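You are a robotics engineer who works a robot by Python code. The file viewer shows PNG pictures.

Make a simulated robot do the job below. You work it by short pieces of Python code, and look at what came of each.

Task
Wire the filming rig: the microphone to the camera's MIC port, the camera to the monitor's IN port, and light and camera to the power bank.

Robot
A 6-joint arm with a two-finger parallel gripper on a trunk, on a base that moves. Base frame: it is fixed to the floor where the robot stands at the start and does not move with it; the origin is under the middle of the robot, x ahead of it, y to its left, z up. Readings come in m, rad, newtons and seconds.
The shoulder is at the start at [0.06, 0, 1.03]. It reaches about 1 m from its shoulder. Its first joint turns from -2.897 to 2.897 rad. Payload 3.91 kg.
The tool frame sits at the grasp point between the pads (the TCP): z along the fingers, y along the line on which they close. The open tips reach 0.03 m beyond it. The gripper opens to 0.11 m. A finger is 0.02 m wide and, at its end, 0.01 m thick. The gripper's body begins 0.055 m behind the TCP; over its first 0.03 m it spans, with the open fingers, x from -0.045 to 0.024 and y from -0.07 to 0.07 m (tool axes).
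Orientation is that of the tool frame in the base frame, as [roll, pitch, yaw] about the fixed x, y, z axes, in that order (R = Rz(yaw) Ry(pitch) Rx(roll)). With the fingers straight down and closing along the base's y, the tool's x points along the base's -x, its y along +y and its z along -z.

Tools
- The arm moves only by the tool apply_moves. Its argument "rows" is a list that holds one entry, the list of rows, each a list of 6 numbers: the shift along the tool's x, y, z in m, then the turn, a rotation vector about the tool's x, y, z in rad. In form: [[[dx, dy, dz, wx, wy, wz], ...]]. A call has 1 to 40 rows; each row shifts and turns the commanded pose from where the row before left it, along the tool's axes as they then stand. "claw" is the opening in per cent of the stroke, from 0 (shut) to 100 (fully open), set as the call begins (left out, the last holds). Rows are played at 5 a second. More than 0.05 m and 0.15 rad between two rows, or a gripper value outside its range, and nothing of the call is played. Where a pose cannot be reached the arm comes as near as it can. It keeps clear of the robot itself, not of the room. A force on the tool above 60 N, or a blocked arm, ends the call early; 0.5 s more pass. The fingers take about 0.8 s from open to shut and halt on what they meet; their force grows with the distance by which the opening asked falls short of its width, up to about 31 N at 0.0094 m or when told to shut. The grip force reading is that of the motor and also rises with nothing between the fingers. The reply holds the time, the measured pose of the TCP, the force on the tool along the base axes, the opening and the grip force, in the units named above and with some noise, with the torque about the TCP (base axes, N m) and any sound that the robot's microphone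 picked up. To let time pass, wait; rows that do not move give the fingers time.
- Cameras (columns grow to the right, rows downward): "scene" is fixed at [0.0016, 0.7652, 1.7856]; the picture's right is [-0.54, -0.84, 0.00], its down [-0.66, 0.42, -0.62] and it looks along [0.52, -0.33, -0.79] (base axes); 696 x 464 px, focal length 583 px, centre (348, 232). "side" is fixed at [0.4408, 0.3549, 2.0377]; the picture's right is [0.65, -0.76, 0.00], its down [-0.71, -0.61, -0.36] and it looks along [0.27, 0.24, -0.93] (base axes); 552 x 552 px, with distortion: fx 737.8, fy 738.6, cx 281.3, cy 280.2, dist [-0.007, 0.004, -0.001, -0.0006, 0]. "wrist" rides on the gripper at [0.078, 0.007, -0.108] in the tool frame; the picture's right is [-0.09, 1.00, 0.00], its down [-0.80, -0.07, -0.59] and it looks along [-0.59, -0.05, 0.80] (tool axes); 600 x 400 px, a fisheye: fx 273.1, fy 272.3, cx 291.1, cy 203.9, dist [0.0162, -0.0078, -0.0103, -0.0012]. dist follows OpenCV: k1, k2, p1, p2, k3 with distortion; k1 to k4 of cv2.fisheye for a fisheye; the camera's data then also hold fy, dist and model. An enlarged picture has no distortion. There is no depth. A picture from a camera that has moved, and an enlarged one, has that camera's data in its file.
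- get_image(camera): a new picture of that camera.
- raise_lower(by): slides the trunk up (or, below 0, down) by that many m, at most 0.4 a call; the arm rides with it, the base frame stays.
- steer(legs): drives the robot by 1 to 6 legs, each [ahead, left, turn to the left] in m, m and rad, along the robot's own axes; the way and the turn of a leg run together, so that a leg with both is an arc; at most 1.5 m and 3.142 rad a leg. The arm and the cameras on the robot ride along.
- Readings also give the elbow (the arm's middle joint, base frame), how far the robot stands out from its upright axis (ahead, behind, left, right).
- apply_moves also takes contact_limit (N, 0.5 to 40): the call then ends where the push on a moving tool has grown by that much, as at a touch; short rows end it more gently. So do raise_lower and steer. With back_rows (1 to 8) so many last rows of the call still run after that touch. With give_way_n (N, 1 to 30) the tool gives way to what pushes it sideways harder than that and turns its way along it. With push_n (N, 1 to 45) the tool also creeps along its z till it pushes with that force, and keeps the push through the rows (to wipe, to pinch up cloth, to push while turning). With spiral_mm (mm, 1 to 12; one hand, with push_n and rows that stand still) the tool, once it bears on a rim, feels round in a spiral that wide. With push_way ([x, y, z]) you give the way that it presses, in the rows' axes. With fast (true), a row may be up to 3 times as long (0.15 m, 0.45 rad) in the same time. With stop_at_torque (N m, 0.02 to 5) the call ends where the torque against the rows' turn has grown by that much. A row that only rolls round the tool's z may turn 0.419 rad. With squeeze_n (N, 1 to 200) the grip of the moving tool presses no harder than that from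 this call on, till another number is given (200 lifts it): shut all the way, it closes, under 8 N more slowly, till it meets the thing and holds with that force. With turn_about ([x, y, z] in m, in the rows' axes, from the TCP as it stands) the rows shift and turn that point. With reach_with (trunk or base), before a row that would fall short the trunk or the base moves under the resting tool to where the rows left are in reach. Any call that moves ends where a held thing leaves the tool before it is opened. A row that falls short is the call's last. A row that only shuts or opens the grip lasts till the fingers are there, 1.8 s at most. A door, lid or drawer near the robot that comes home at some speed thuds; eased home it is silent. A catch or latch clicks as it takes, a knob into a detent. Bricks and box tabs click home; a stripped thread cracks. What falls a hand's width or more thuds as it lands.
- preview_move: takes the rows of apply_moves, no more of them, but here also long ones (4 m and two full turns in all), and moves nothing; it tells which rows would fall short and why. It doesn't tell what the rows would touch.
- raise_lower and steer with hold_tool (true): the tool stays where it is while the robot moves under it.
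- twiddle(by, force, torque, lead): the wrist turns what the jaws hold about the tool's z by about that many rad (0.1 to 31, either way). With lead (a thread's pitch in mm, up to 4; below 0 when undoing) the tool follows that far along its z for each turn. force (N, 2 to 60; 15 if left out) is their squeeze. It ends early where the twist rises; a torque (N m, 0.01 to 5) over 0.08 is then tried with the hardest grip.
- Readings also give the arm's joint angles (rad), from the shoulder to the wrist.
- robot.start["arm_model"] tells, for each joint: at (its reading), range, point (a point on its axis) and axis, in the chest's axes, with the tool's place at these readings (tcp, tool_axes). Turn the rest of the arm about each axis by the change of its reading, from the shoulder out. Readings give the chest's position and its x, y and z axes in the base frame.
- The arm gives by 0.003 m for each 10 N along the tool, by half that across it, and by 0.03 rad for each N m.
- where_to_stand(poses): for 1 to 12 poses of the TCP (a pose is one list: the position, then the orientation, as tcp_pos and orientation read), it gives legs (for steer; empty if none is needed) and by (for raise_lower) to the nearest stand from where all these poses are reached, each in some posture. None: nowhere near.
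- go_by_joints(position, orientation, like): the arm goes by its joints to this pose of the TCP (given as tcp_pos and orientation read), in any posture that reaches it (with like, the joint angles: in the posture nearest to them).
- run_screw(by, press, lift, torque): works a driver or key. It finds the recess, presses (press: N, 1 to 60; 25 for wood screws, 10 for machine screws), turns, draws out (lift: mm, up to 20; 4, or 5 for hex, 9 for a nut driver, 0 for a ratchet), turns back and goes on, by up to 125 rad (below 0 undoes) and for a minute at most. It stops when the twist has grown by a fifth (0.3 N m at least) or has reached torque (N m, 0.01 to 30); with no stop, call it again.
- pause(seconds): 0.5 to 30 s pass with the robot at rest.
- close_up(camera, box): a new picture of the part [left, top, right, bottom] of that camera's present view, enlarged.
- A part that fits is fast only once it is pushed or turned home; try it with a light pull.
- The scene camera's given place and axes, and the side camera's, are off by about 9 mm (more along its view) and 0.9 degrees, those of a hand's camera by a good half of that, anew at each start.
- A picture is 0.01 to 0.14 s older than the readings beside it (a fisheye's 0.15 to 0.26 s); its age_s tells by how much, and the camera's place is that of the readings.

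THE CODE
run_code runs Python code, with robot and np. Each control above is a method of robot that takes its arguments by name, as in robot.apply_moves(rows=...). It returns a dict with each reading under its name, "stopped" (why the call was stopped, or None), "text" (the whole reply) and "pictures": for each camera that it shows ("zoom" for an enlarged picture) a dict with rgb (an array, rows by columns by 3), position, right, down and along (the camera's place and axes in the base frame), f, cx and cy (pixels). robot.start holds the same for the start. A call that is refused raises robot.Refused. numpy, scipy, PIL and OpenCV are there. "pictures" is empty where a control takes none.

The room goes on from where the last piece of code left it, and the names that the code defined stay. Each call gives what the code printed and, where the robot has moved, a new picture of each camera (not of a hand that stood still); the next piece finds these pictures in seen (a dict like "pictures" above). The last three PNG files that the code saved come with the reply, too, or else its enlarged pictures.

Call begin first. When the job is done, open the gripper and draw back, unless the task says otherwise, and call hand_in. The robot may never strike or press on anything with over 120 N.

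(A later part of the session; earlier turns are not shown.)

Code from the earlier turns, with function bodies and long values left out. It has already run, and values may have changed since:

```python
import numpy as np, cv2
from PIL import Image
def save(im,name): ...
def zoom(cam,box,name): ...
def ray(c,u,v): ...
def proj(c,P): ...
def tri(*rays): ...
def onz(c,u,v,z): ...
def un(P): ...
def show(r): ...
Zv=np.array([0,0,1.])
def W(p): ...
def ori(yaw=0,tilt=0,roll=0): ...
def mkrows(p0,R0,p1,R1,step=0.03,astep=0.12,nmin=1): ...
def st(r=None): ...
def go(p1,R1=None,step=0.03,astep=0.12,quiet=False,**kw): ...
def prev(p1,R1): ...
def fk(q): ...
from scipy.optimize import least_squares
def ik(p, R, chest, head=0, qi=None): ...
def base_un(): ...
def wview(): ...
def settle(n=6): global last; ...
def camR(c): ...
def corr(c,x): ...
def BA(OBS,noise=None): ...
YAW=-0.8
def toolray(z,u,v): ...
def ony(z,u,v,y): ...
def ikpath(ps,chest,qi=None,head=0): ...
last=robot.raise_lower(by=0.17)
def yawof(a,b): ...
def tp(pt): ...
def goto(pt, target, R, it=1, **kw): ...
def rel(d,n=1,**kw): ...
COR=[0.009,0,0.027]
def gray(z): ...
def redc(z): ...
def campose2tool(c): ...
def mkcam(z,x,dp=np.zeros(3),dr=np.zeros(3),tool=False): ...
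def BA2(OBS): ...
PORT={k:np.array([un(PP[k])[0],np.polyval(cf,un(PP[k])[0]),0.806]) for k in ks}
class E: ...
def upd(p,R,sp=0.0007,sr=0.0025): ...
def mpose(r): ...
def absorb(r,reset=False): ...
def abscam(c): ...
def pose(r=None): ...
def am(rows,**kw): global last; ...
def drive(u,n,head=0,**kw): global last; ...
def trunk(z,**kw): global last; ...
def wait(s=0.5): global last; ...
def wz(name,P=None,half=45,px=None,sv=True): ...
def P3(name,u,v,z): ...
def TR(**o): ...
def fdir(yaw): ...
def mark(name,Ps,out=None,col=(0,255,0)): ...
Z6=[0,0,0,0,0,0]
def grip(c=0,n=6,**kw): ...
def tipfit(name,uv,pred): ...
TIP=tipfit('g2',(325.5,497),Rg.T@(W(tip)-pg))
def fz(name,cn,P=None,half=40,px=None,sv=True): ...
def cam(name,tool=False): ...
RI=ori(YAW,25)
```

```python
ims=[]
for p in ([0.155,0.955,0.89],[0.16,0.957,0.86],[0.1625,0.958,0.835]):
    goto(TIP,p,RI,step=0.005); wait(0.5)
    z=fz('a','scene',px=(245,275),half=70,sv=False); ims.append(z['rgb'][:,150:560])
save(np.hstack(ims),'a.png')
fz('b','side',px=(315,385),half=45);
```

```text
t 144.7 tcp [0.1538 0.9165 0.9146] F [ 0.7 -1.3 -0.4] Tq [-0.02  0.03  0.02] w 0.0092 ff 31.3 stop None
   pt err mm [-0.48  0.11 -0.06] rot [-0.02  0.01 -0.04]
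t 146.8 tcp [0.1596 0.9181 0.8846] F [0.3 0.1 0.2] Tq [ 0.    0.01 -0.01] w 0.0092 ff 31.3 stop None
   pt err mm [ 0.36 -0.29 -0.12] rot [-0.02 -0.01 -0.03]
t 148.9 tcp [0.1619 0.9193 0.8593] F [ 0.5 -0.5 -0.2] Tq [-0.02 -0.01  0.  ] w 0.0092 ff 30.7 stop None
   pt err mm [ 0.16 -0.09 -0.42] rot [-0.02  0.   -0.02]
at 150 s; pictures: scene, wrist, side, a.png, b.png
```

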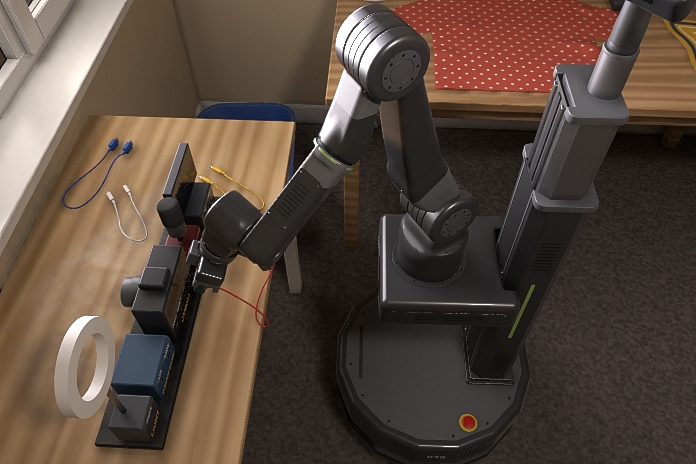

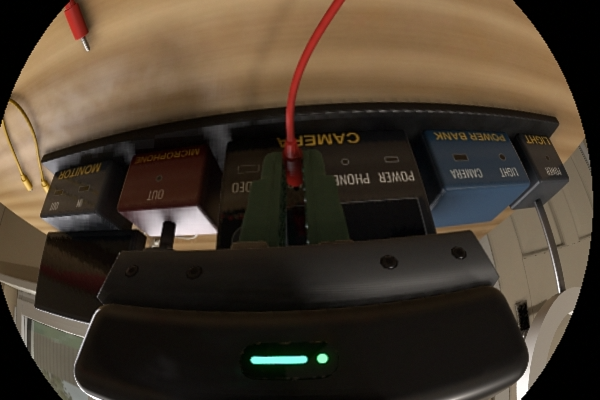

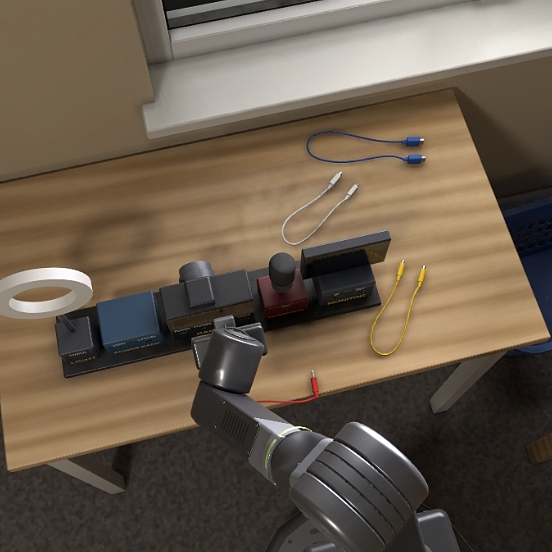

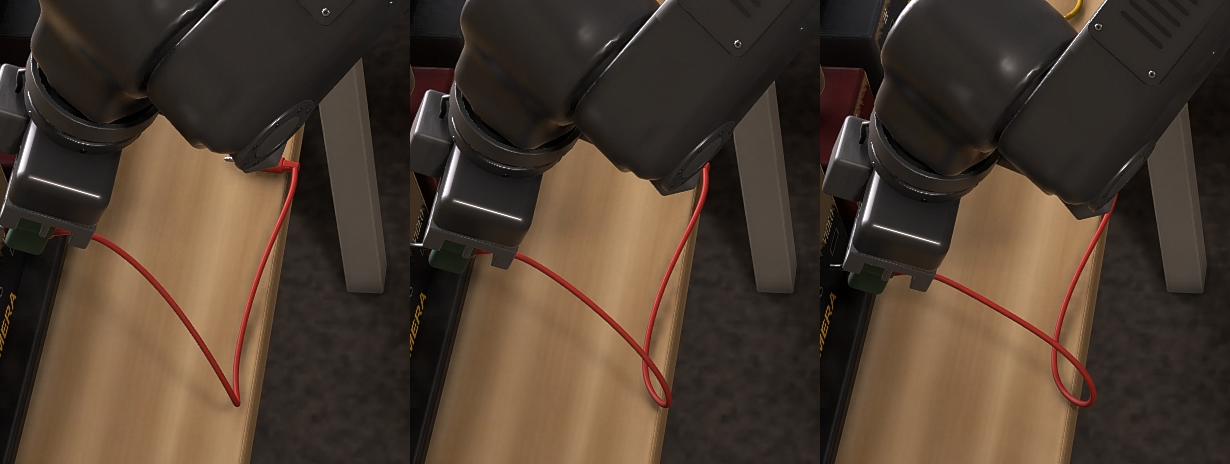

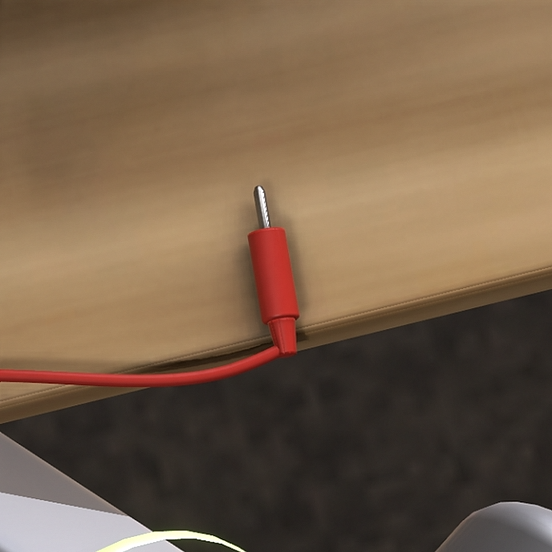

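```python
FI=fdir(YAW); UI=np.array([FI[1],-FI[0],0])
goto(TIP,PORT['MIC']-FI*0.004,RI,step=0.005); wait(0.5)
wz('a',PORT['MIC'],70); mark('a',[PORT[k] for k in ('PH','CPW','VID','MIC')]+[tp(TIP)])
wz('b',PORT['MIC'],34); mark('b',[PORT[k] for k in ('PH','CPW','VID','MIC')])
```

```text
t 151.1 tcp [0.1619 0.9231 0.8304] F [-1.  -0.8 -0.8] Tq [-0.04  0.01 -0.01] w 0.0092 ff 30.9 stop None
   pt err mm [ 0.18 -0.05 -0.28] rot [-0.02 -0.01 -0.03]
at 152 s; pictures: scene, wrist, side, a.png, b.png
```

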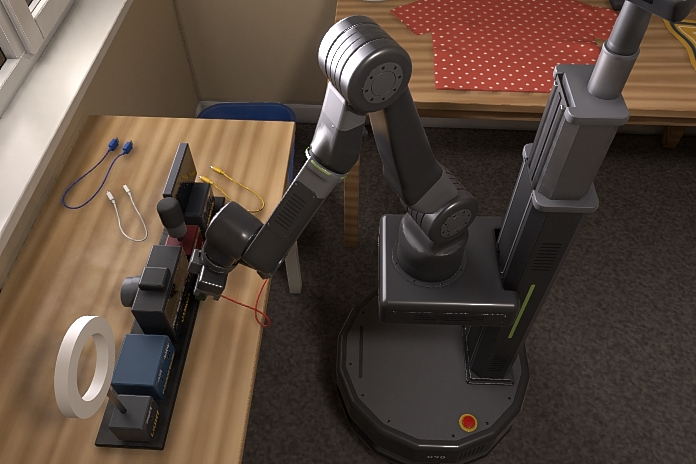

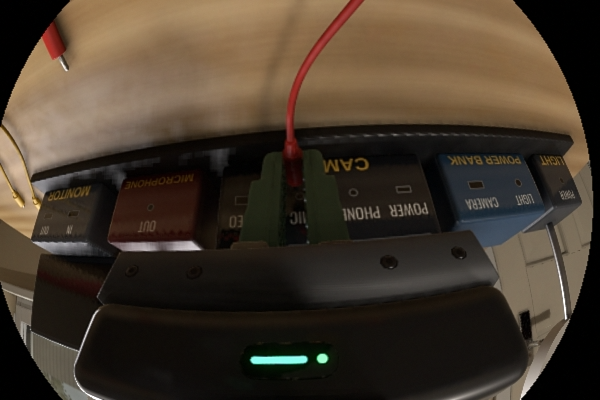

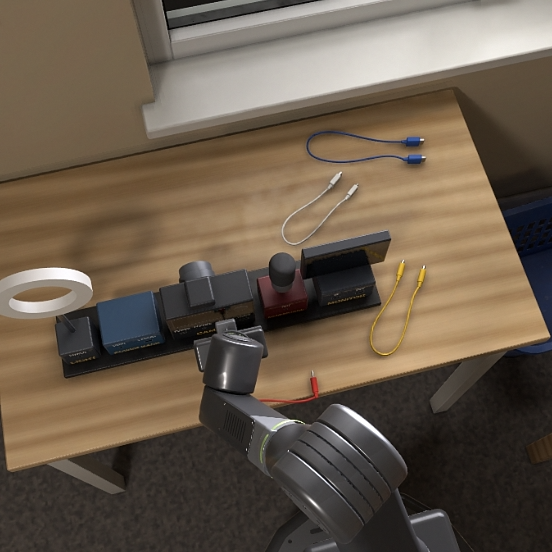

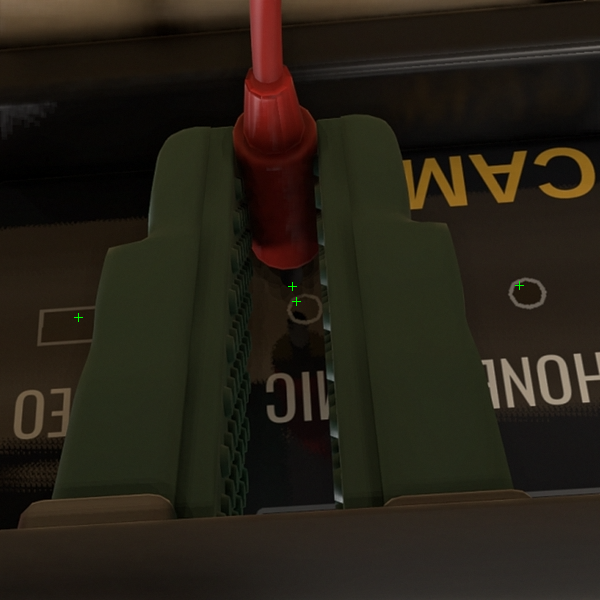

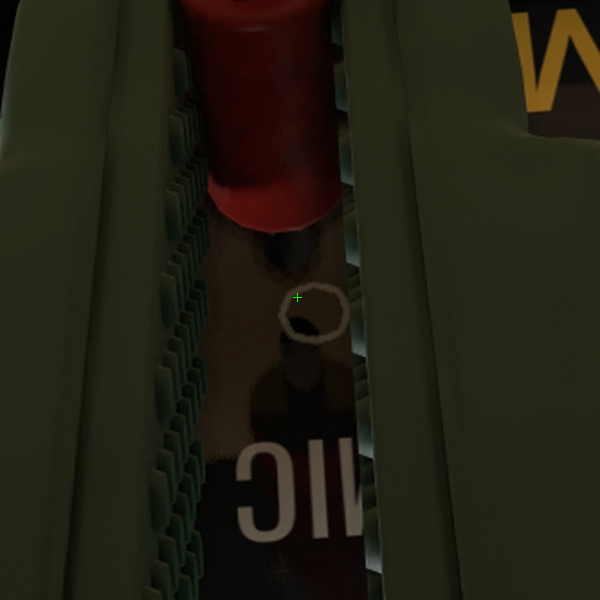

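```python
def onface(name,u,v):
    o,d=ray(cam(name),u,v); o=un(o); d=un(d); t=(PORT['MIC']-o)@FI/(d@FI); return o+d*t
def bright(name,g=0.55):
    im=(255*(np.array(Image.open(name+'.png'))/255.)**g).astype(np.uint8); save(im,name+'.png')
pt=onface('b',314,313); print((pt-PORT['MIC'])*1000, (onface('a',527.5,293)-PORT['PH'])*1000)
goto(TIP,pt-FI*0.003,RI); wait(0.5)
wz('b',pt,34); mark('b',[pt,tp(TIP)]); bright('b')
```

```text
[-1.2885  0.018   1.5918] [-1.1053  0.0093  1.5121]
t 152.4 tcp [0.1604 0.9243 0.8321] F [-0.3 -0.3 -0.8] Tq [-0.01  0.04  0.03] w 0.0092 ff 30.6 stop None
   pt err mm [-0.02  0.11 -0.18] rot [-0.02  0.   -0.02]
at 153 s; pictures: scene, wrist, side, b.png
```

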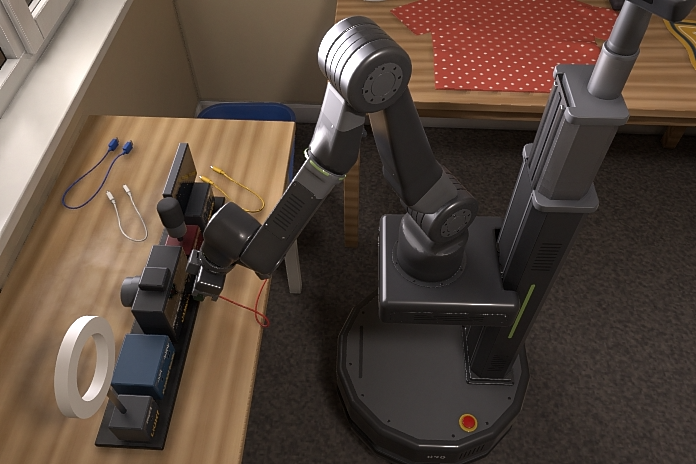

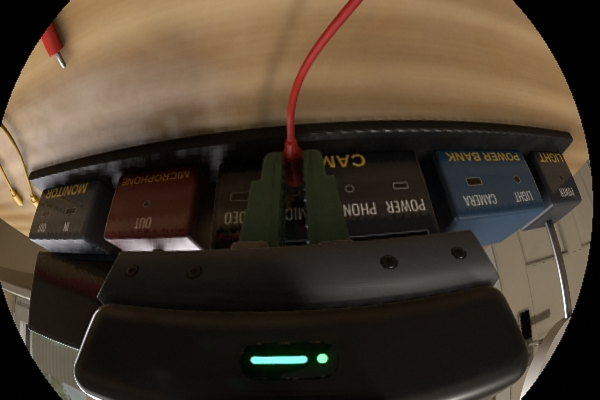

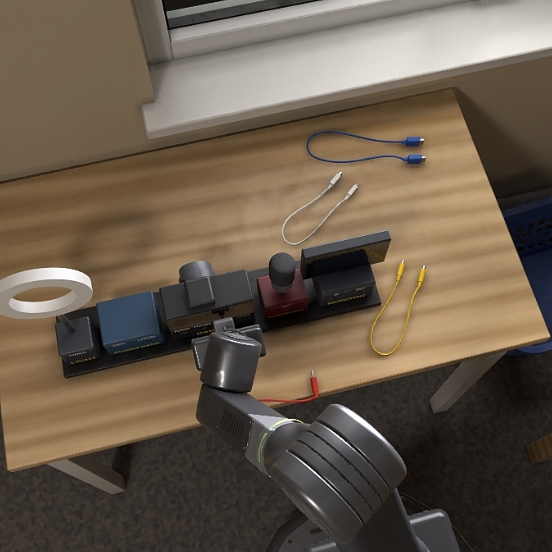

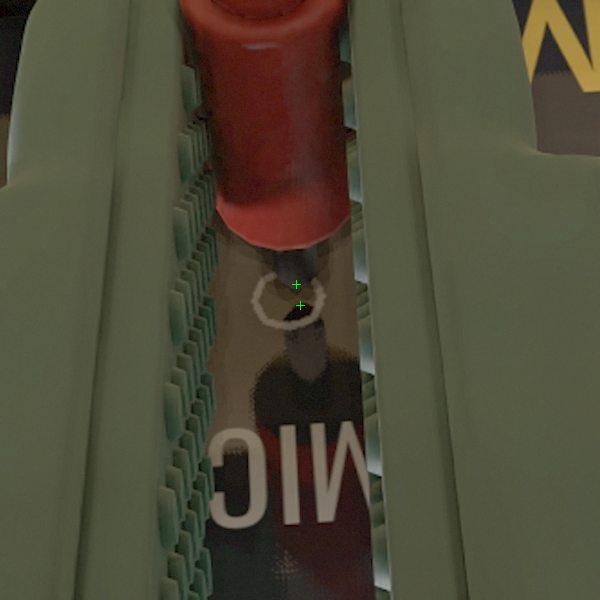

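```python
def sound(r):
    return [l for l in r['text'].split('\n') if 'sound' in l.lower() or 'click' in l.lower() or 'heard' in l.lower()]
def step(d,still=3,**kw):
    p,R=pose(); r=am([list(map(float,R.T@W(d)))+[0,0,0]]+[Z6]*still,**kw)
    return un(np.array(r['ft_force'])),r
def insert(port,maxd,fmax=14,ds=0.001,F0=None,nmax=30):
    F0=wait(1.0) if F0 is None else F0
    c=np.zeros(3)
    for i in range(nmax):
        F,r=step(FI*ds+c); F=F-F0
        fa,fu,fz_=-F@FI,F@UI,F[2]
        d=(tp(TIP)-port)
        print(i,'depth %.1f lat %.1f %.1f'%(d@FI*1000,d@UI*1000,d[2]*1000),'Fax %.1f Fu %.1f Fz %.1f'%(fa,fu,fz_),'w',r['width'],sound(r),r['stopped'])
        c=np.zeros(3)
        if abs(fu)>1.2: c+=UI*np.clip(fu*0.0001,-0.0005,0.0005)
        if abs(fz_)>1.2: c+=Zv*np.clip(fz_*0.0001,-0.0005,0.0005)
        if fa>fmax or d@FI>maxd or r['stopped']: break
    return F0
step(UI*0.0005)
F0=insert(pt,0.018,fmax=10)
wz('b',pt,45); bright('b')
fz('a','scene',PORT['MIC'],20);
```

```text
0 depth -1.6 lat 0.7 -0.2 Fax -0.2 Fu -1.0 Fz -1.8 w 0.0092 [] None
1 depth -0.6 lat 0.7 -0.4 Fax 0.5 Fu -1.1 Fz -2.5 w 0.0092 [] None
2 depth 0.3 lat 0.8 -0.7 Fax 0.3 Fu 0.3 Fz -1.3 w 0.0092 [] None
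3 depth 1.2 lat 1.2 -0.9 Fax 0.1 Fu 0.2 Fz -0.6 w 0.0092 [] None
4 depth 2.4 lat 1.3 -1.0 Fax -0.1 Fu -0.6 Fz -1.2 w 0.0092 [] None
5 depth 3.1 lat 1.2 -1.0 Fax 0.2 Fu -1.6 Fz -0.9 w 0.0092 [] None
6 depth 3.9 lat 0.9 -1.1 Fax 2.5 Fu 1.0 Fz 1.3 w 0.0092 [] None
7 depth 4.6 lat 0.8 -1.1 Fax 2.4 Fu 1.1 Fz -2.3 w 0.0092 [] None
8 depth 5.5 lat 0.6 -1.3 Fax 4.1 Fu 1.2 Fz 1.1 w 0.0092 [] None
9 depth 6.4 lat 0.7 -1.4 Fax 2.0 Fu -0.7 Fz 0.3 w 0.0092 [] None
10 depth 7.4 lat 0.9 -1.3 Fax 3.2 Fu -0.3 Fz -0.9 w 0.0092 [] None
11 depth 8.4 lat 0.9 -1.3 Fax 4.6 Fu -2.1 Fz -1.6 w 0.0092 [] None
12 depth 9.2 lat 0.8 -1.3 Fax 6.4 Fu -0.8 Fz -1.6 w 0.0092 [] None
13 depth 10.0 lat 0.9 -1.3 Fax 7.7 Fu -1.4 Fz 0.8 w 0.0092 [] None
14 depth 11.0 lat 0.8 -1.3 Fax 6.8 Fu -2.1 Fz -1.8 w 0.0092 [] None
15 depth 11.3 lat 0.5 -1.3 Fax 8.0 Fu -2.6 Fz -1.1 w 0.0092 [] None
16 depth 12.3 lat 0.3 -1.3 Fax 10.2 Fu -0.6 Fz -1.0 w 0.0092 [] None
at 171 s; pictures: scene, wrist, side, b.png, a.png
```

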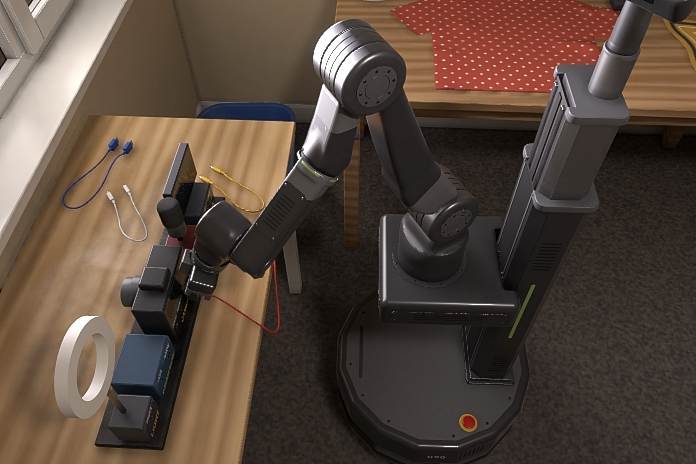

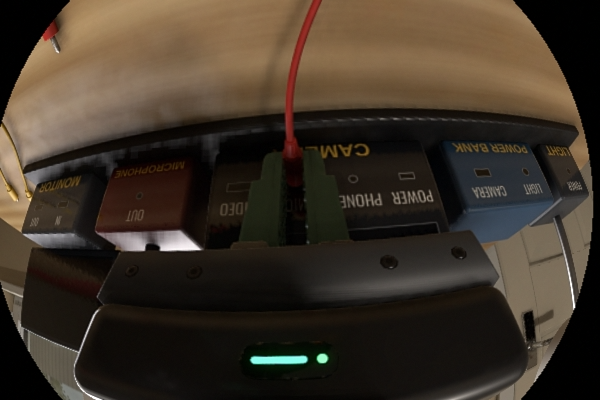

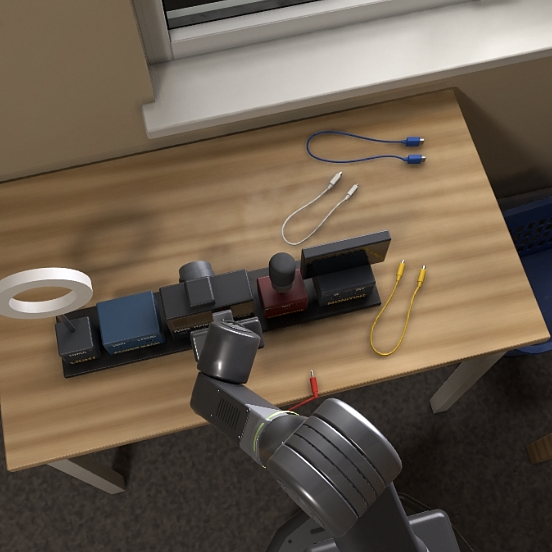

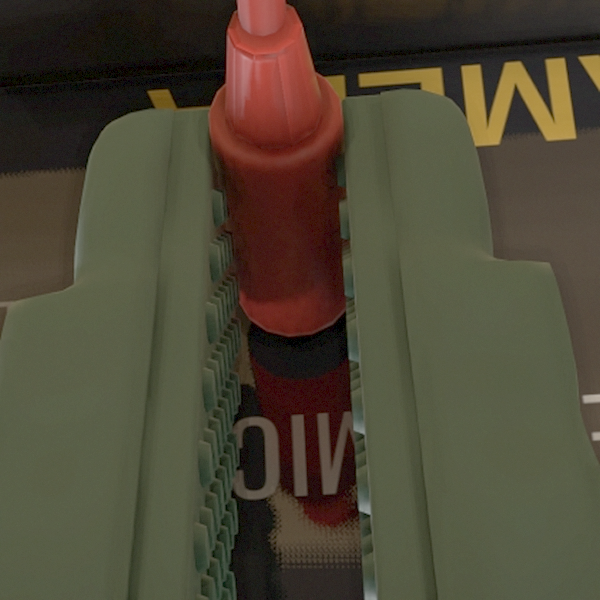

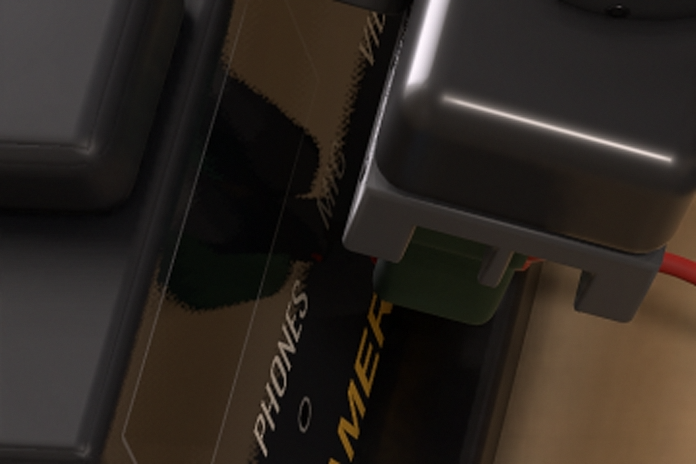

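```python
insert(pt,0.021,fmax=22,F0=F0)
wz('b',pt,45); bright('b'); print(last['text'])
```

```text
0 depth 12.6 lat 0.3 -1.4 Fax 10.9 Fu 0.7 Fz 0.9 w 0.0092 [] None
1 depth 13.4 lat 0.6 -1.4 Fax 7.7 Fu 1.4 Fz -0.9 w 0.0092 ['heard: snap'] None
2 depth 14.3 lat 0.9 -1.5 Fax 8.8 Fu 0.1 Fz -0.4 w 0.0092 [] None
3 depth 15.1 lat 0.7 -1.5 Fax 8.0 Fu -0.3 Fz -0.5 w 0.0092 [] None
4 depth 15.9 lat 0.5 -1.6 Fax 11.8 Fu 0.7 Fz 0.5 w 0.0092 [] None
5 depth 16.9 lat 0.5 -1.6 Fax 12.2 Fu -0.5 Fz 1.2 w 0.0092 [] None
6 depth 17.9 lat 0.5 -1.6 Fax 14.4 Fu 0.5 Fz 0.9 w 0.0092 [] None
   (filter reset, off by [-1.  -4.1 -0.2] [-0.51 -0.13 -0.1 ] )
7 depth 14.5 lat -0.3 -2.1 Fax 17.2 Fu 0.9 Fz 0.7 w 0.0092 [] None
8 depth 15.5 lat -0.3 -2.1 Fax 19.7 Fu 0.6 Fz 1.0 w 0.0092 [] None
9 depth 15.0 lat -0.1 -1.6 Fax 20.7 Fu -0.9 Fz 1.3 w 0.0092 [] None
10 depth 15.8 lat 0.5 -1.4 Fax 20.8 Fu 0.5 Fz 1.7 w 0.0092 [] None
11 depth 16.8 lat 0.9 -1.0 Fax 23.0 Fu -2.5 Fz -0.2 w 0.0092 [] None
clock: 181.6
tcp_pos: [0.6787, 0.6769, 0.8327]
orientation: [-3.138, 0.415, -2.201]
ft_force: [-15.1, -17.2, 1.1]
mean force: [-14.55, -17.4, 1.63]
ft_torque: [-0.47, 0.39, 0.06]
width: 0.0092
finger_force: 31.0
joint angles: [-0.525, 0.578, 0.0, 1.81, -0.508, 0.449, 0.974]
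elbow: [0.5531, 0.3858, 1.2913]
joints allow a turn about the tool's z of: [1.92, -4.014]
trunk travel left (down, up): [-0.322, 0.218]
robot x, y, heading: [0.5035, 0.1415, 0.959]
stands out: [0.56, 0.28, 0.28, 0.28]
chest position: [0.5042, 0.1418, 0.9071]
chest axes: [[0.5705, 0.8213, 0.0013], [-0.8213, 0.5705, -0.0009], [-0.0015, -0.0006, 1.0]]
at 182 s; pictures: scene, wrist, side, b.png
```

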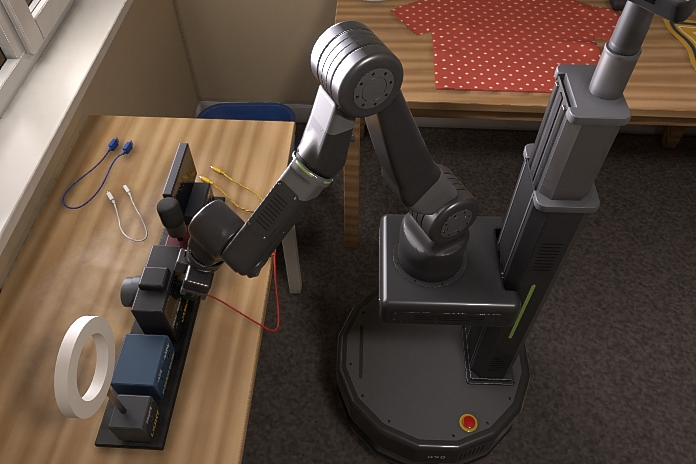

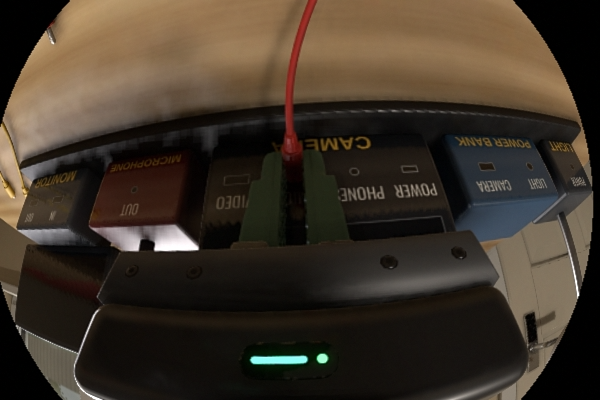

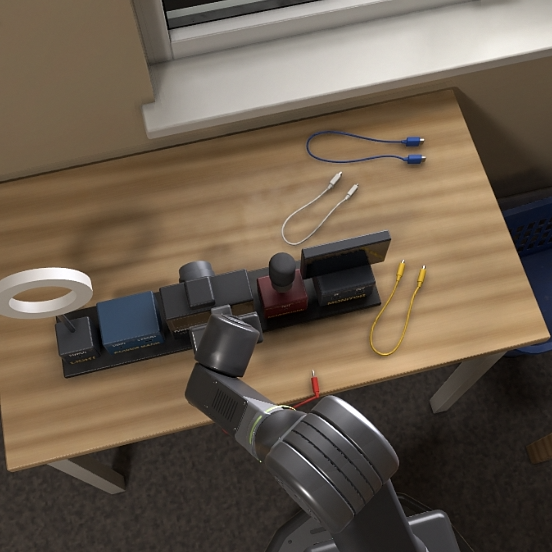

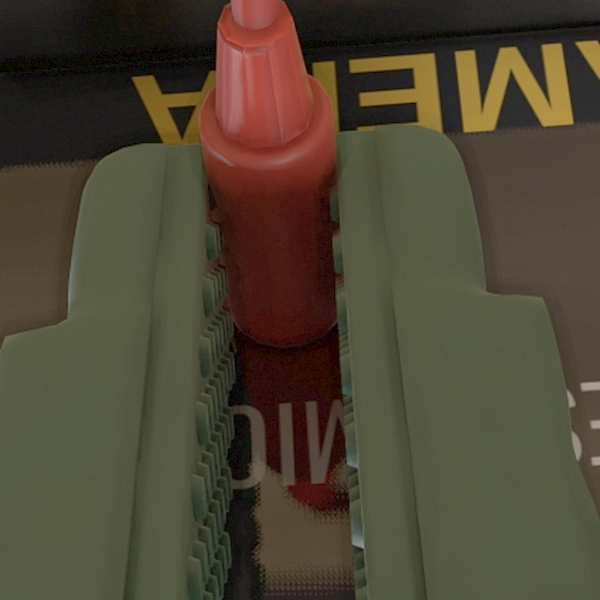

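```python
def relax(F0,target=-2.5,ds=0.0007):
    for i in range(20):
        F=wait(0.5)-F0 if i==0 else F
        fa=-F@FI
        if fa<target: break
        F,r=step(-FI*(max(ds,min(0.003,(fa-2)*0.0002))),still=4); F=F-F0
        print('Fax %.1f'%(-F@FI),F.round(1),sound(r))
relax(F0)
wz('a',pt,45); bright('a')
step(FI*0.0007)
grip(18)
rel(-FI*0.02+Zv*0.03,5)
rel(-FI*0.02+Zv*0.03,3); wait(0.5)
wz('b',PORT['MIC'],60); bright('b'); fz('c','scene',PORT['MIC']-FI*0.02,25);
```

```text
Fax 17.4 [ -1.3 -17.4   2.1] []
   (filter reset, off by [1.2 5.8 0.1] [ 0.56  0.05 -0.12] )
Fax 9.8 [-0.9 -9.8  0.9] []
Fax 5.7 [ 0.  -5.7 -2.2] []
Fax 2.1 [ 0.8 -2.1 -1.6] []
Fax 1.6 [ 0.7 -1.6  0.4] []
Fax -1.6 [1.  1.6 0.9] []
Fax -3.3 [1.3 3.3 0.2] []
t 192.3 tcp [0.1623 0.9432 0.8314] F [-1.   0.3 -0.2] Tq [-0.   -0.03  0.03] w 0.0194 ff 0.0 stop None
t 193.8 tcp [0.1617 0.9234 0.8614] F [-0.1  0.7 -0.5] Tq [-0.01  0.01  0.01] w 0.0194 ff 0.1 stop None
t 194.8 tcp [0.1609 0.9037 0.8915] F [-0.  -0.1  0.4] Tq [-0.01 -0.01  0.  ] w 0.0194 ff 0.0 stop None
at 195 s; pictures: scene, wrist, side, a.png, b.png, c.png
```

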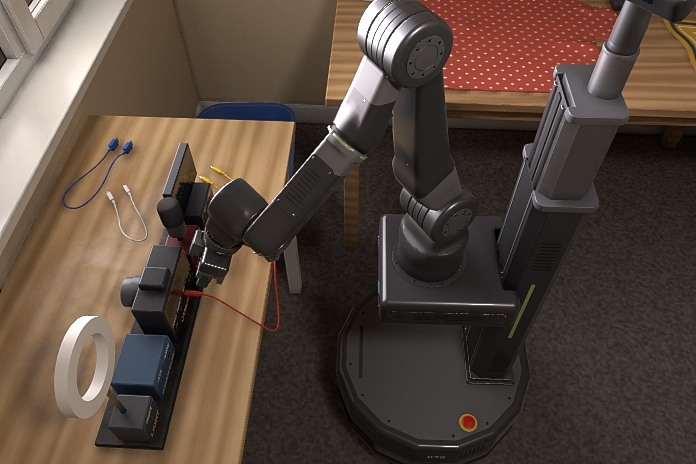

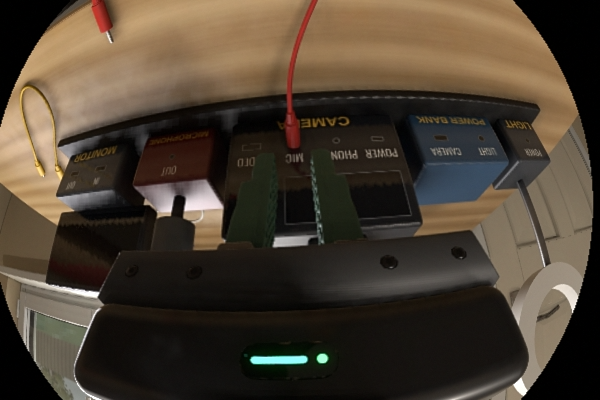

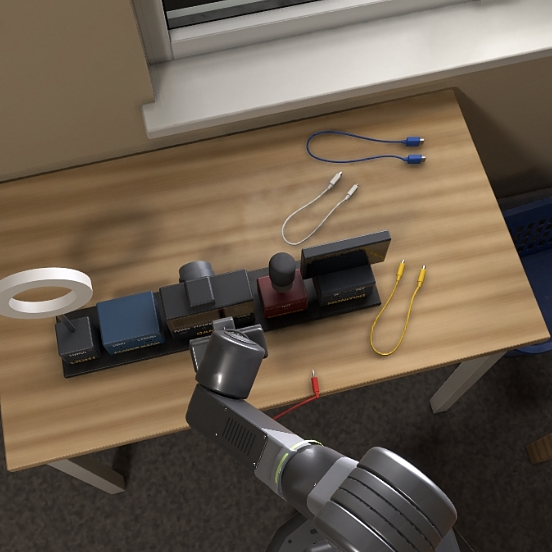

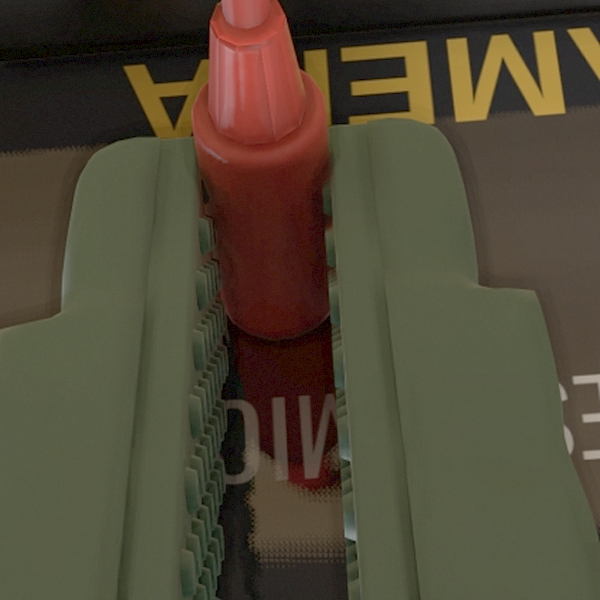

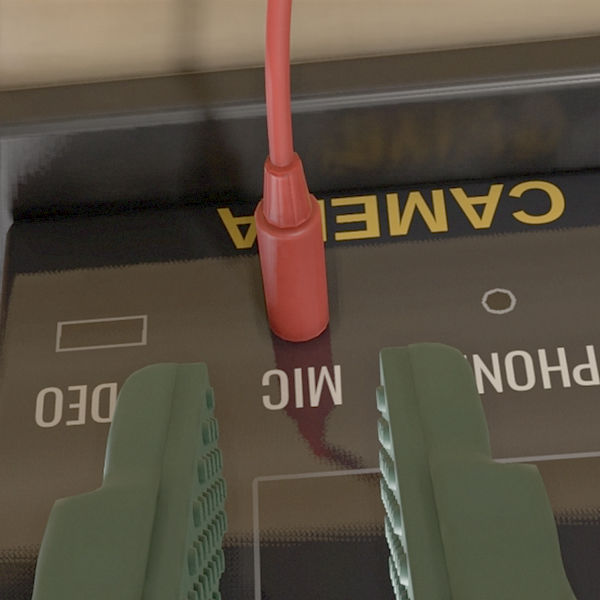

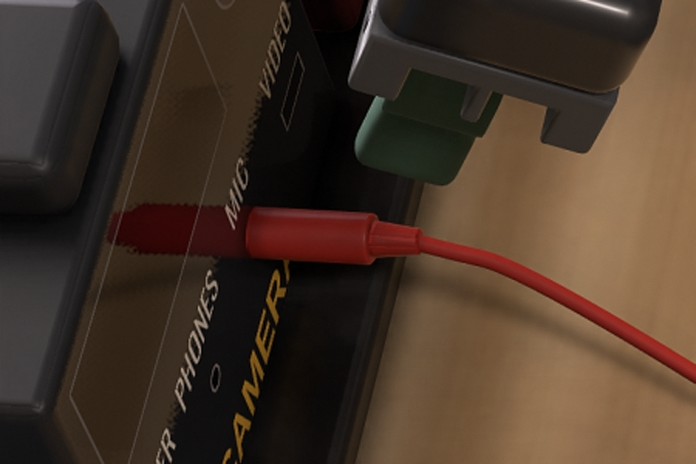

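```python
rel([0,0,0.03],2)
drive(0.27,0.28)
trunk(0.76,hold_tool=True)
go([0.29,0.87,0.86],ori(0,0),claw=24); wait()
wz('r4',[0.29,0.84,0.766],50)
go([0.29,0.85,0.82],ori(0,25)); wait()
wz('r5',[0.29,0.84,0.766],50)
fz('r6','scene',[0.29,0.84,0.766],20); print(last['joint angles'])
```

```text
t 196.1 tcp [0.1609 0.904  0.9214] F [-0.2 -0.5  0.6] Tq [ 0.   -0.04  0.  ] w 0.0194 ff 0.0 stop None
base (array([0.2722, 0.2757]), np.float64(0.006500610601174683)) None
t 197.5 tcp [0.1037 0.7742 0.9206] F [-0.4 -0.8  0.7] Tq [-0.04 -0.04  0.  ] w 0.0194 ff 0.1 stop None
chest 0.7628
t 200.4 tcp [0.1032 0.773  0.9215] F [ 0.5 -0.2 -0.4] Tq [-0.   -0.01  0.04] w 0.0194 ff 0.0 stop None
t 202.6 tcp [0.2902 0.8695 0.8591] F [ 1.3  0.6 -0.1] Tq [ 0.01 -0.02 -0.01] w 0.0264 ff 0.1 stop None
   err [ 0.2495 -0.494  -0.8717] [-0.03  0.02  0.03]
t 204.2 tcp [0.2903 0.8502 0.8205] F [ 0.6  0.5 -0.4] Tq [-0.01 -0.02  0.  ] w 0.0264 ff 0.1 stop None
   err [0.3254 0.1556 0.4997] [-0.02 -0.05 -0.02]
[-0.096, 0.36, 0.0, 1.587, -0.068, 0.764, 0.145]
at 205 s; pictures: scene, wrist, side, r4.png, r5.png, r6.png
```

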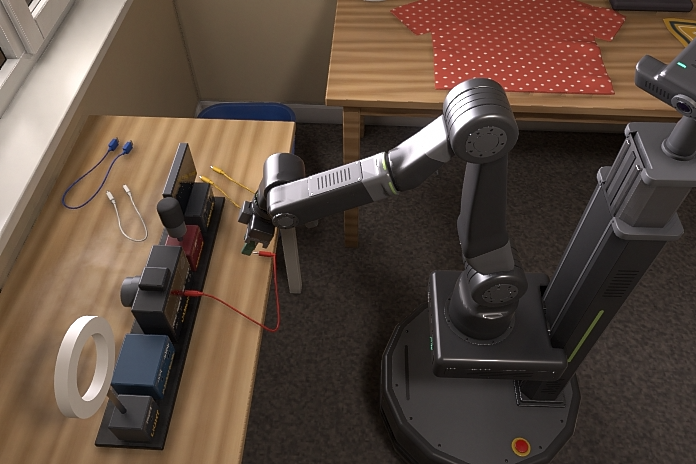

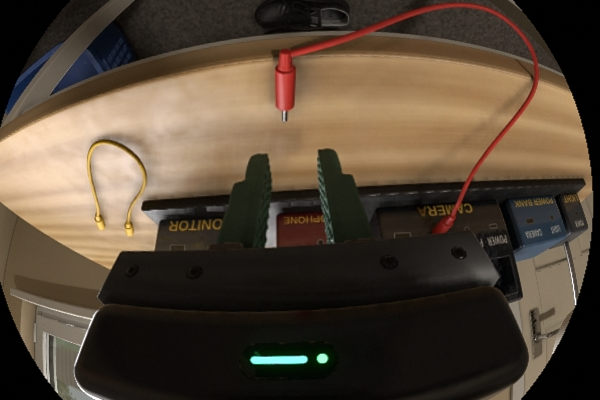

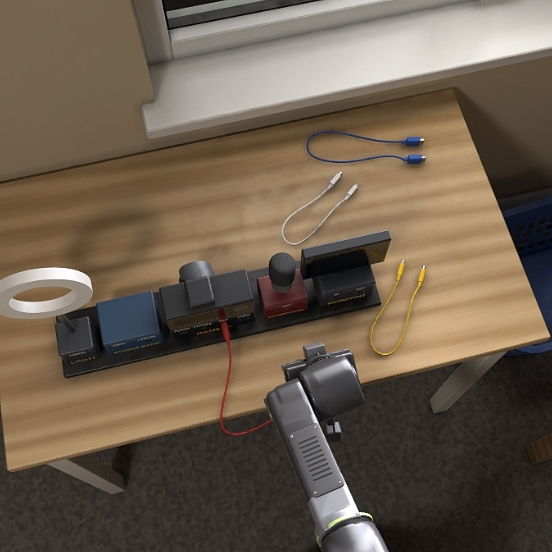

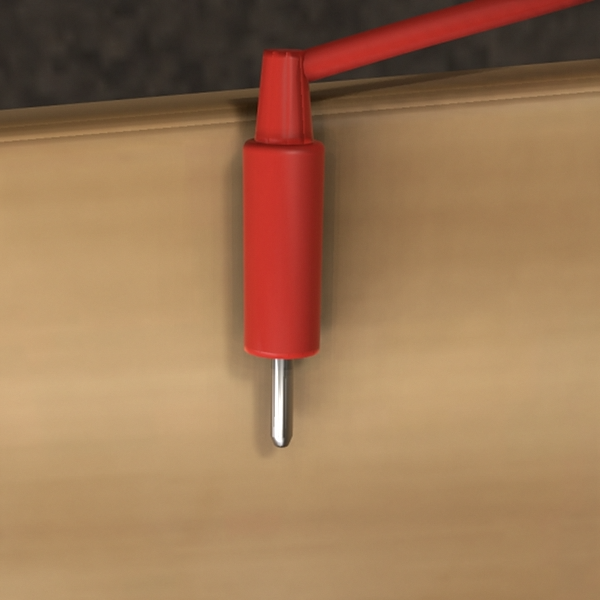

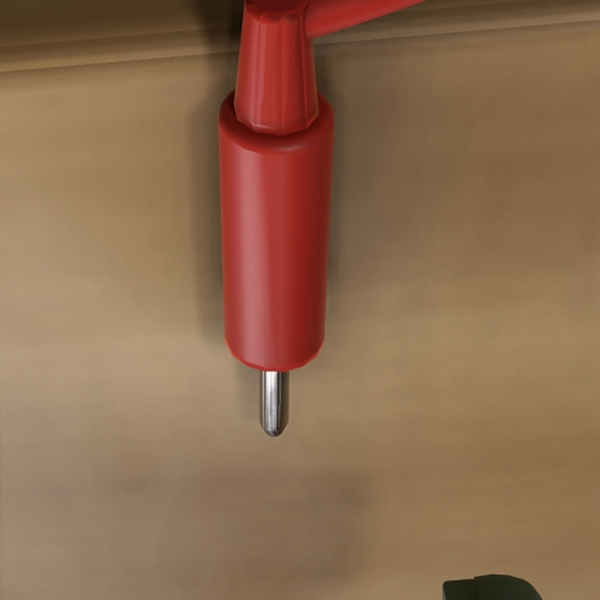

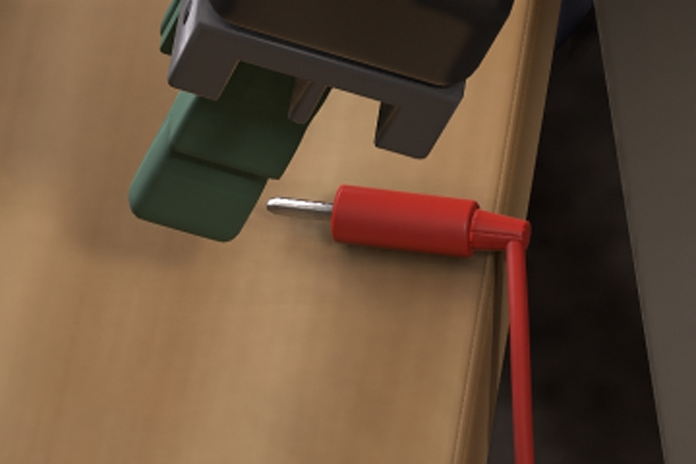

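```python
print(TR(r4=(281.5,446),r5=(273.5,433),r6=(267,204)),TR(r4=(285,51),r6=(528,235)))
tip=P3('r4',281.5,446,0.7663); rear=P3('r4',285,51,0.7663); print(tip,rear,np.linalg.norm(tip-rear),P3('r5',273.5,433,0.7663), np.linalg.norm(P3('r4',244,250,0.7663)-P3('r4',323,250,0.7663)))
def approach(tip,yw,back,claw,tilt=25,zc=0.763,zh=0.785,name='g',half=55):
    g=tip-fdir(yw)*back; R=ori(yw,tilt)
    goto(COR,[g[0],g[1],zh],R,claw=claw,step=0.02)
    goto(COR,[g[0],g[1],zc+0.005],R,step=0.005)
    goto(COR,[g[0],g[1],zc],R,step=0.002)
    wait(); wz(name,tip-fdir(yw)*0.022,half); mark(name,[tip])
yw=yawof(tip,rear); print(yw)
approach(tip,yw,0.0367,24)
```

```text
(array([0.2946, 0.8556, 0.7662]), [0.0007, 0.0003, 0.0004]) (array([0.2894, 0.8061, 0.7662]), [0.0006, 0.0006])
[0.2945 0.8562 0.7663] [0.2893 0.8067 0.7663] 0.04981158156451635 [0.2945 0.855  0.7663] 0.0109245536579798
-5.9930893420309035
t 205.7 tcp [0.2905 0.8167 0.8136] F [0.7 0.5 0.3] Tq [ 0.04  0.   -0.01] w 0.0264 ff 0.0 stop None
   pt err mm [0.2  0.19 0.34] rot [0.02 0.   0.02]
t 206.8 tcp [0.2901 0.8167 0.7963] F [ 0.8  0.4 -0.3] Tq [-0.01  0.04  0.02] w 0.0264 ff 0.0 stop None
   pt err mm [-0.25  0.19  0.01] rot [0.02 0.   0.02]
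t 207.8 tcp [0.2901 0.8165 0.7912] F [-0.2  1.1  2.2] Tq [ 0.17  0.01 -0.03] w 0.0264 ff 0.1 stop None
   pt err mm [-0.2  -0.03 -0.05] rot [0.01 0.   0.02]
at 208 s; pictures: scene, wrist, side, g.png
```

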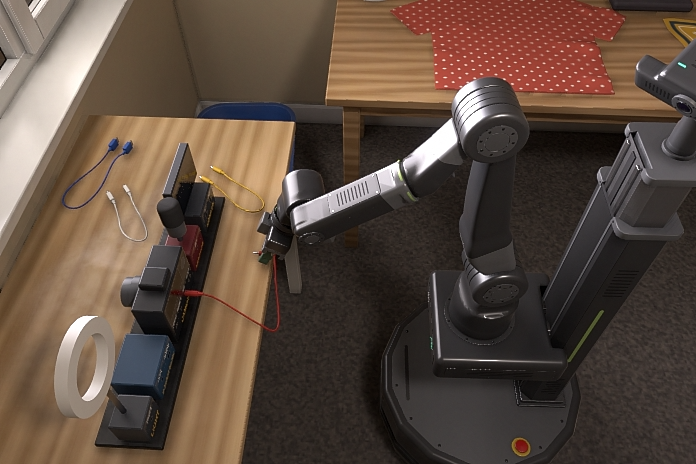

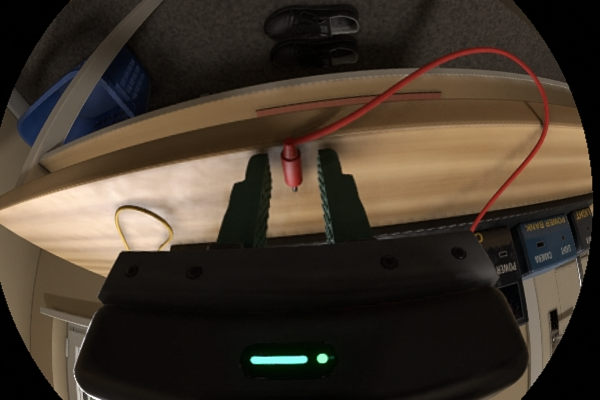

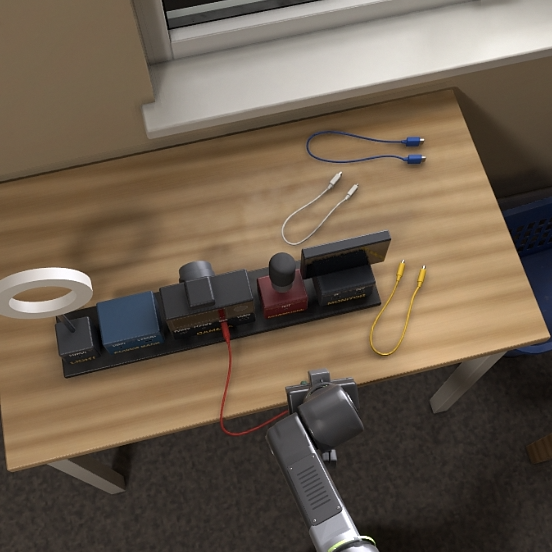

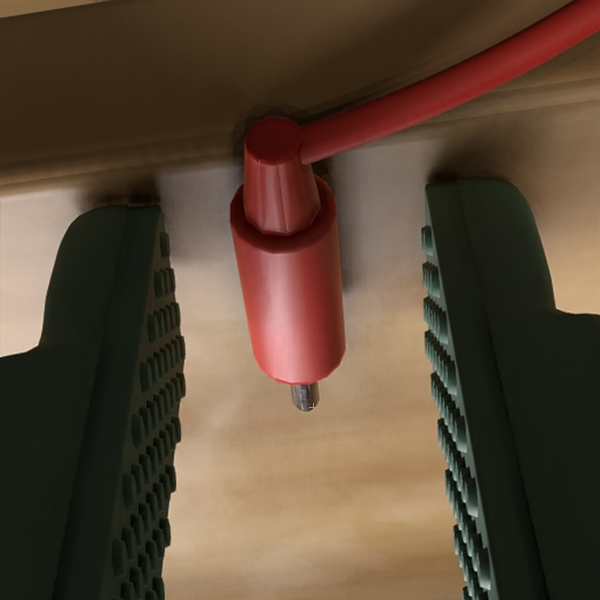

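```python
step(np.array([0.0005,0,0.0005]))
grip(0); wait(); pg,Rg=pose()
rel([0,0.01,0.03],6); wait(); wz('g2',px=(293,165),half=40); bright('g2',0.7)
```

```text
t 211.0 tcp [0.2904 0.8165 0.7916] F [-0.1  0.2  0.2] Tq [ 0.03 -0.04  0.02] w 0.0093 ff 30.9 stop None
t 213.1 tcp [0.2904 0.8264 0.8214] F [-0.3  0.1  0.3] Tq [-0.02 -0.03  0.02] w 0.0092 ff 30.8 stop None
at 214 s; pictures: scene, wrist, side, g2.png
```

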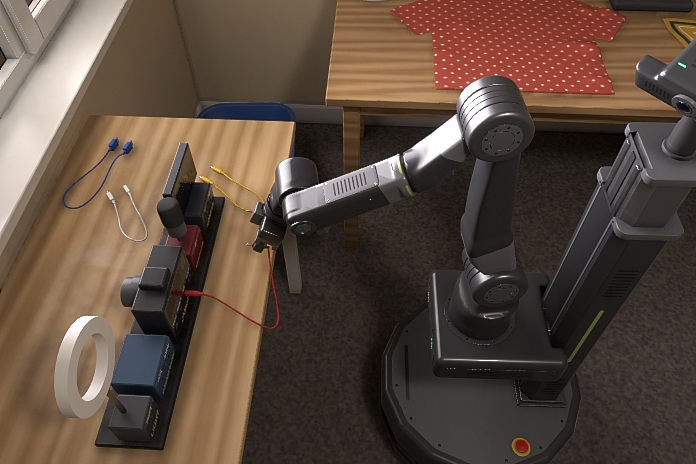

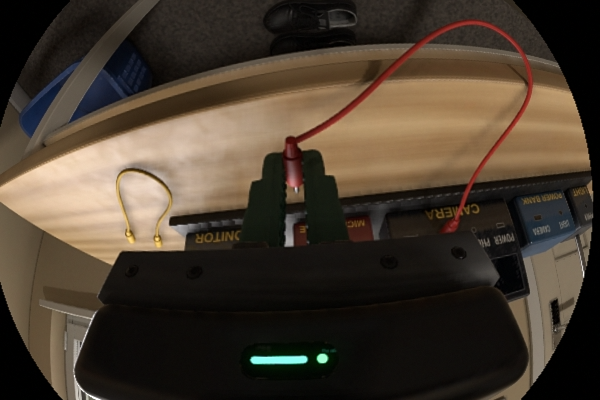

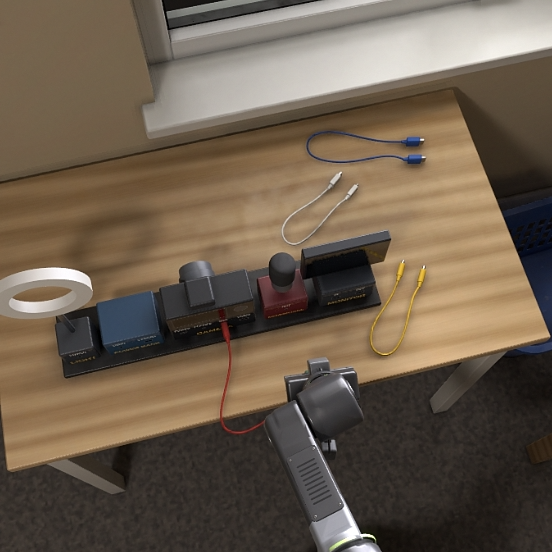

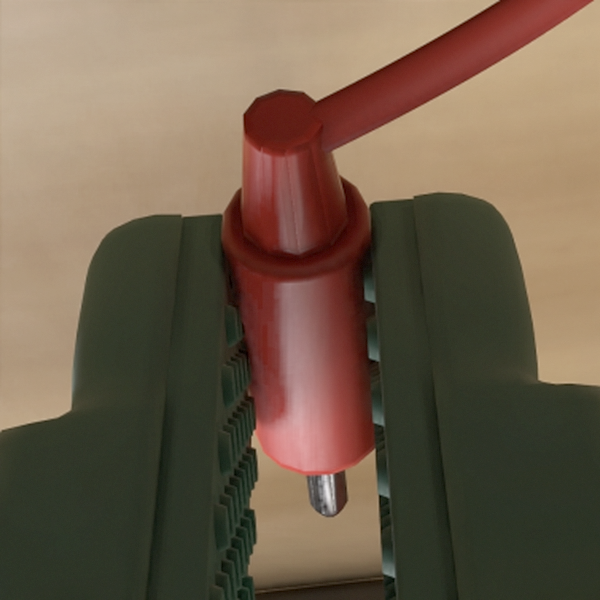

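```python
def fitaxis(name,uvt,uvr,L,zax,sgrip,pg,Rg,hr=0,ht=0):
    # tip and rear rays, length L, axis height zax at distance sgrip behind the tip (at grasp)
    c=cam(name,True); o,dt=ray(c,*uvt); _,dr=ray(c,*uvr)
    def f(x):
        a=o+dt*x[0]; b=o+dr*x[1]; ax=(a-b)/np.linalg.norm(a-b)
        return [np.linalg.norm(a-b)-L,(pg+Rg@(a-ax*sgrip))[2]-zax]
    x=least_squares(f,[0.18,0.135],x_scale=0.001).x
    a=o+dt*x[0]; b=o+dr*x[1]; ax=(a-b)/np.linalg.norm(a-b); w=un(Rg@ax)
    print('tip',a,'rear',b,'axis',ax,'pitch at grasp %.1f'%np.degrees(np.arcsin(w[2])),'world tip',un(pg+Rg@a))
    return a,ax
fitaxis('g2',(325.5,497),(284,139),0.05,0.7663,0.03,pg,Rg)
TIP,AX=fitaxis('g2',(327,513),(284,122),0.05,0.7663,0.03,pg,Rg); print(tip)
```

```text
tip [-0.026  -0.0003  0.0409] rear [ 0.0188 -0.0002  0.0186] axis [-0.8956 -0.0016  0.4448] pitch at grasp -1.4 world tip [0.2949 0.8571 0.7656]
tip [-0.0265 -0.0002  0.039 ] rear [ 0.0196 -0.0001  0.0196] axis [-0.9219 -0.0016  0.3875] pitch at grasp 2.3 world tip [0.2948 0.8568 0.7675]
[0.2945 0.8562 0.7663]
at 214 s; pictures: none, as the robot has not moved
```

```python
def Rins(AX): return ori(YAW-np.degrees(np.arcsin(AX[1])),np.degrees(np.arctan2(AX[2],-AX[0])))
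RI=Rins(AX); print(un(RI@AX),FI)
def preins(k,name='b',gap=0.004):
    goto(TIP,PORT[k]-FI*0.025,RI,step=0.012)
    goto(TIP,PORT[k]-FI*gap,RI,step=0.005); wait(0.5)
    wz(name,PORT[k],34); mark(name,[PORT[k],tp(TIP)]); bright(name)
preins('MOUT')
```

```text
[ 0.014   0.9999 -0.    ] [0.014  0.9999 0.    ]
t 215.3 tcp [0.2738 0.8998 0.8318] F [-0.   0.2 -0.5] Tq [-0.02 -0.01  0.01] w 0.0093 ff 31.1 stop None
   pt err mm [0.16 0.15 0.06] rot [-0.02  0.02  0.01]
t 216.7 tcp [0.2738 0.9207 0.8316] F [-0.6  0.4  0.8] Tq [ 0.   -0.02 -0.02] w 0.0093 ff 31.1 stop None
   pt err mm [-0.13  0.1  -0.06] rot [-0.02  0.02  0.01]
at 217 s; pictures: scene, wrist, side, b.png
```

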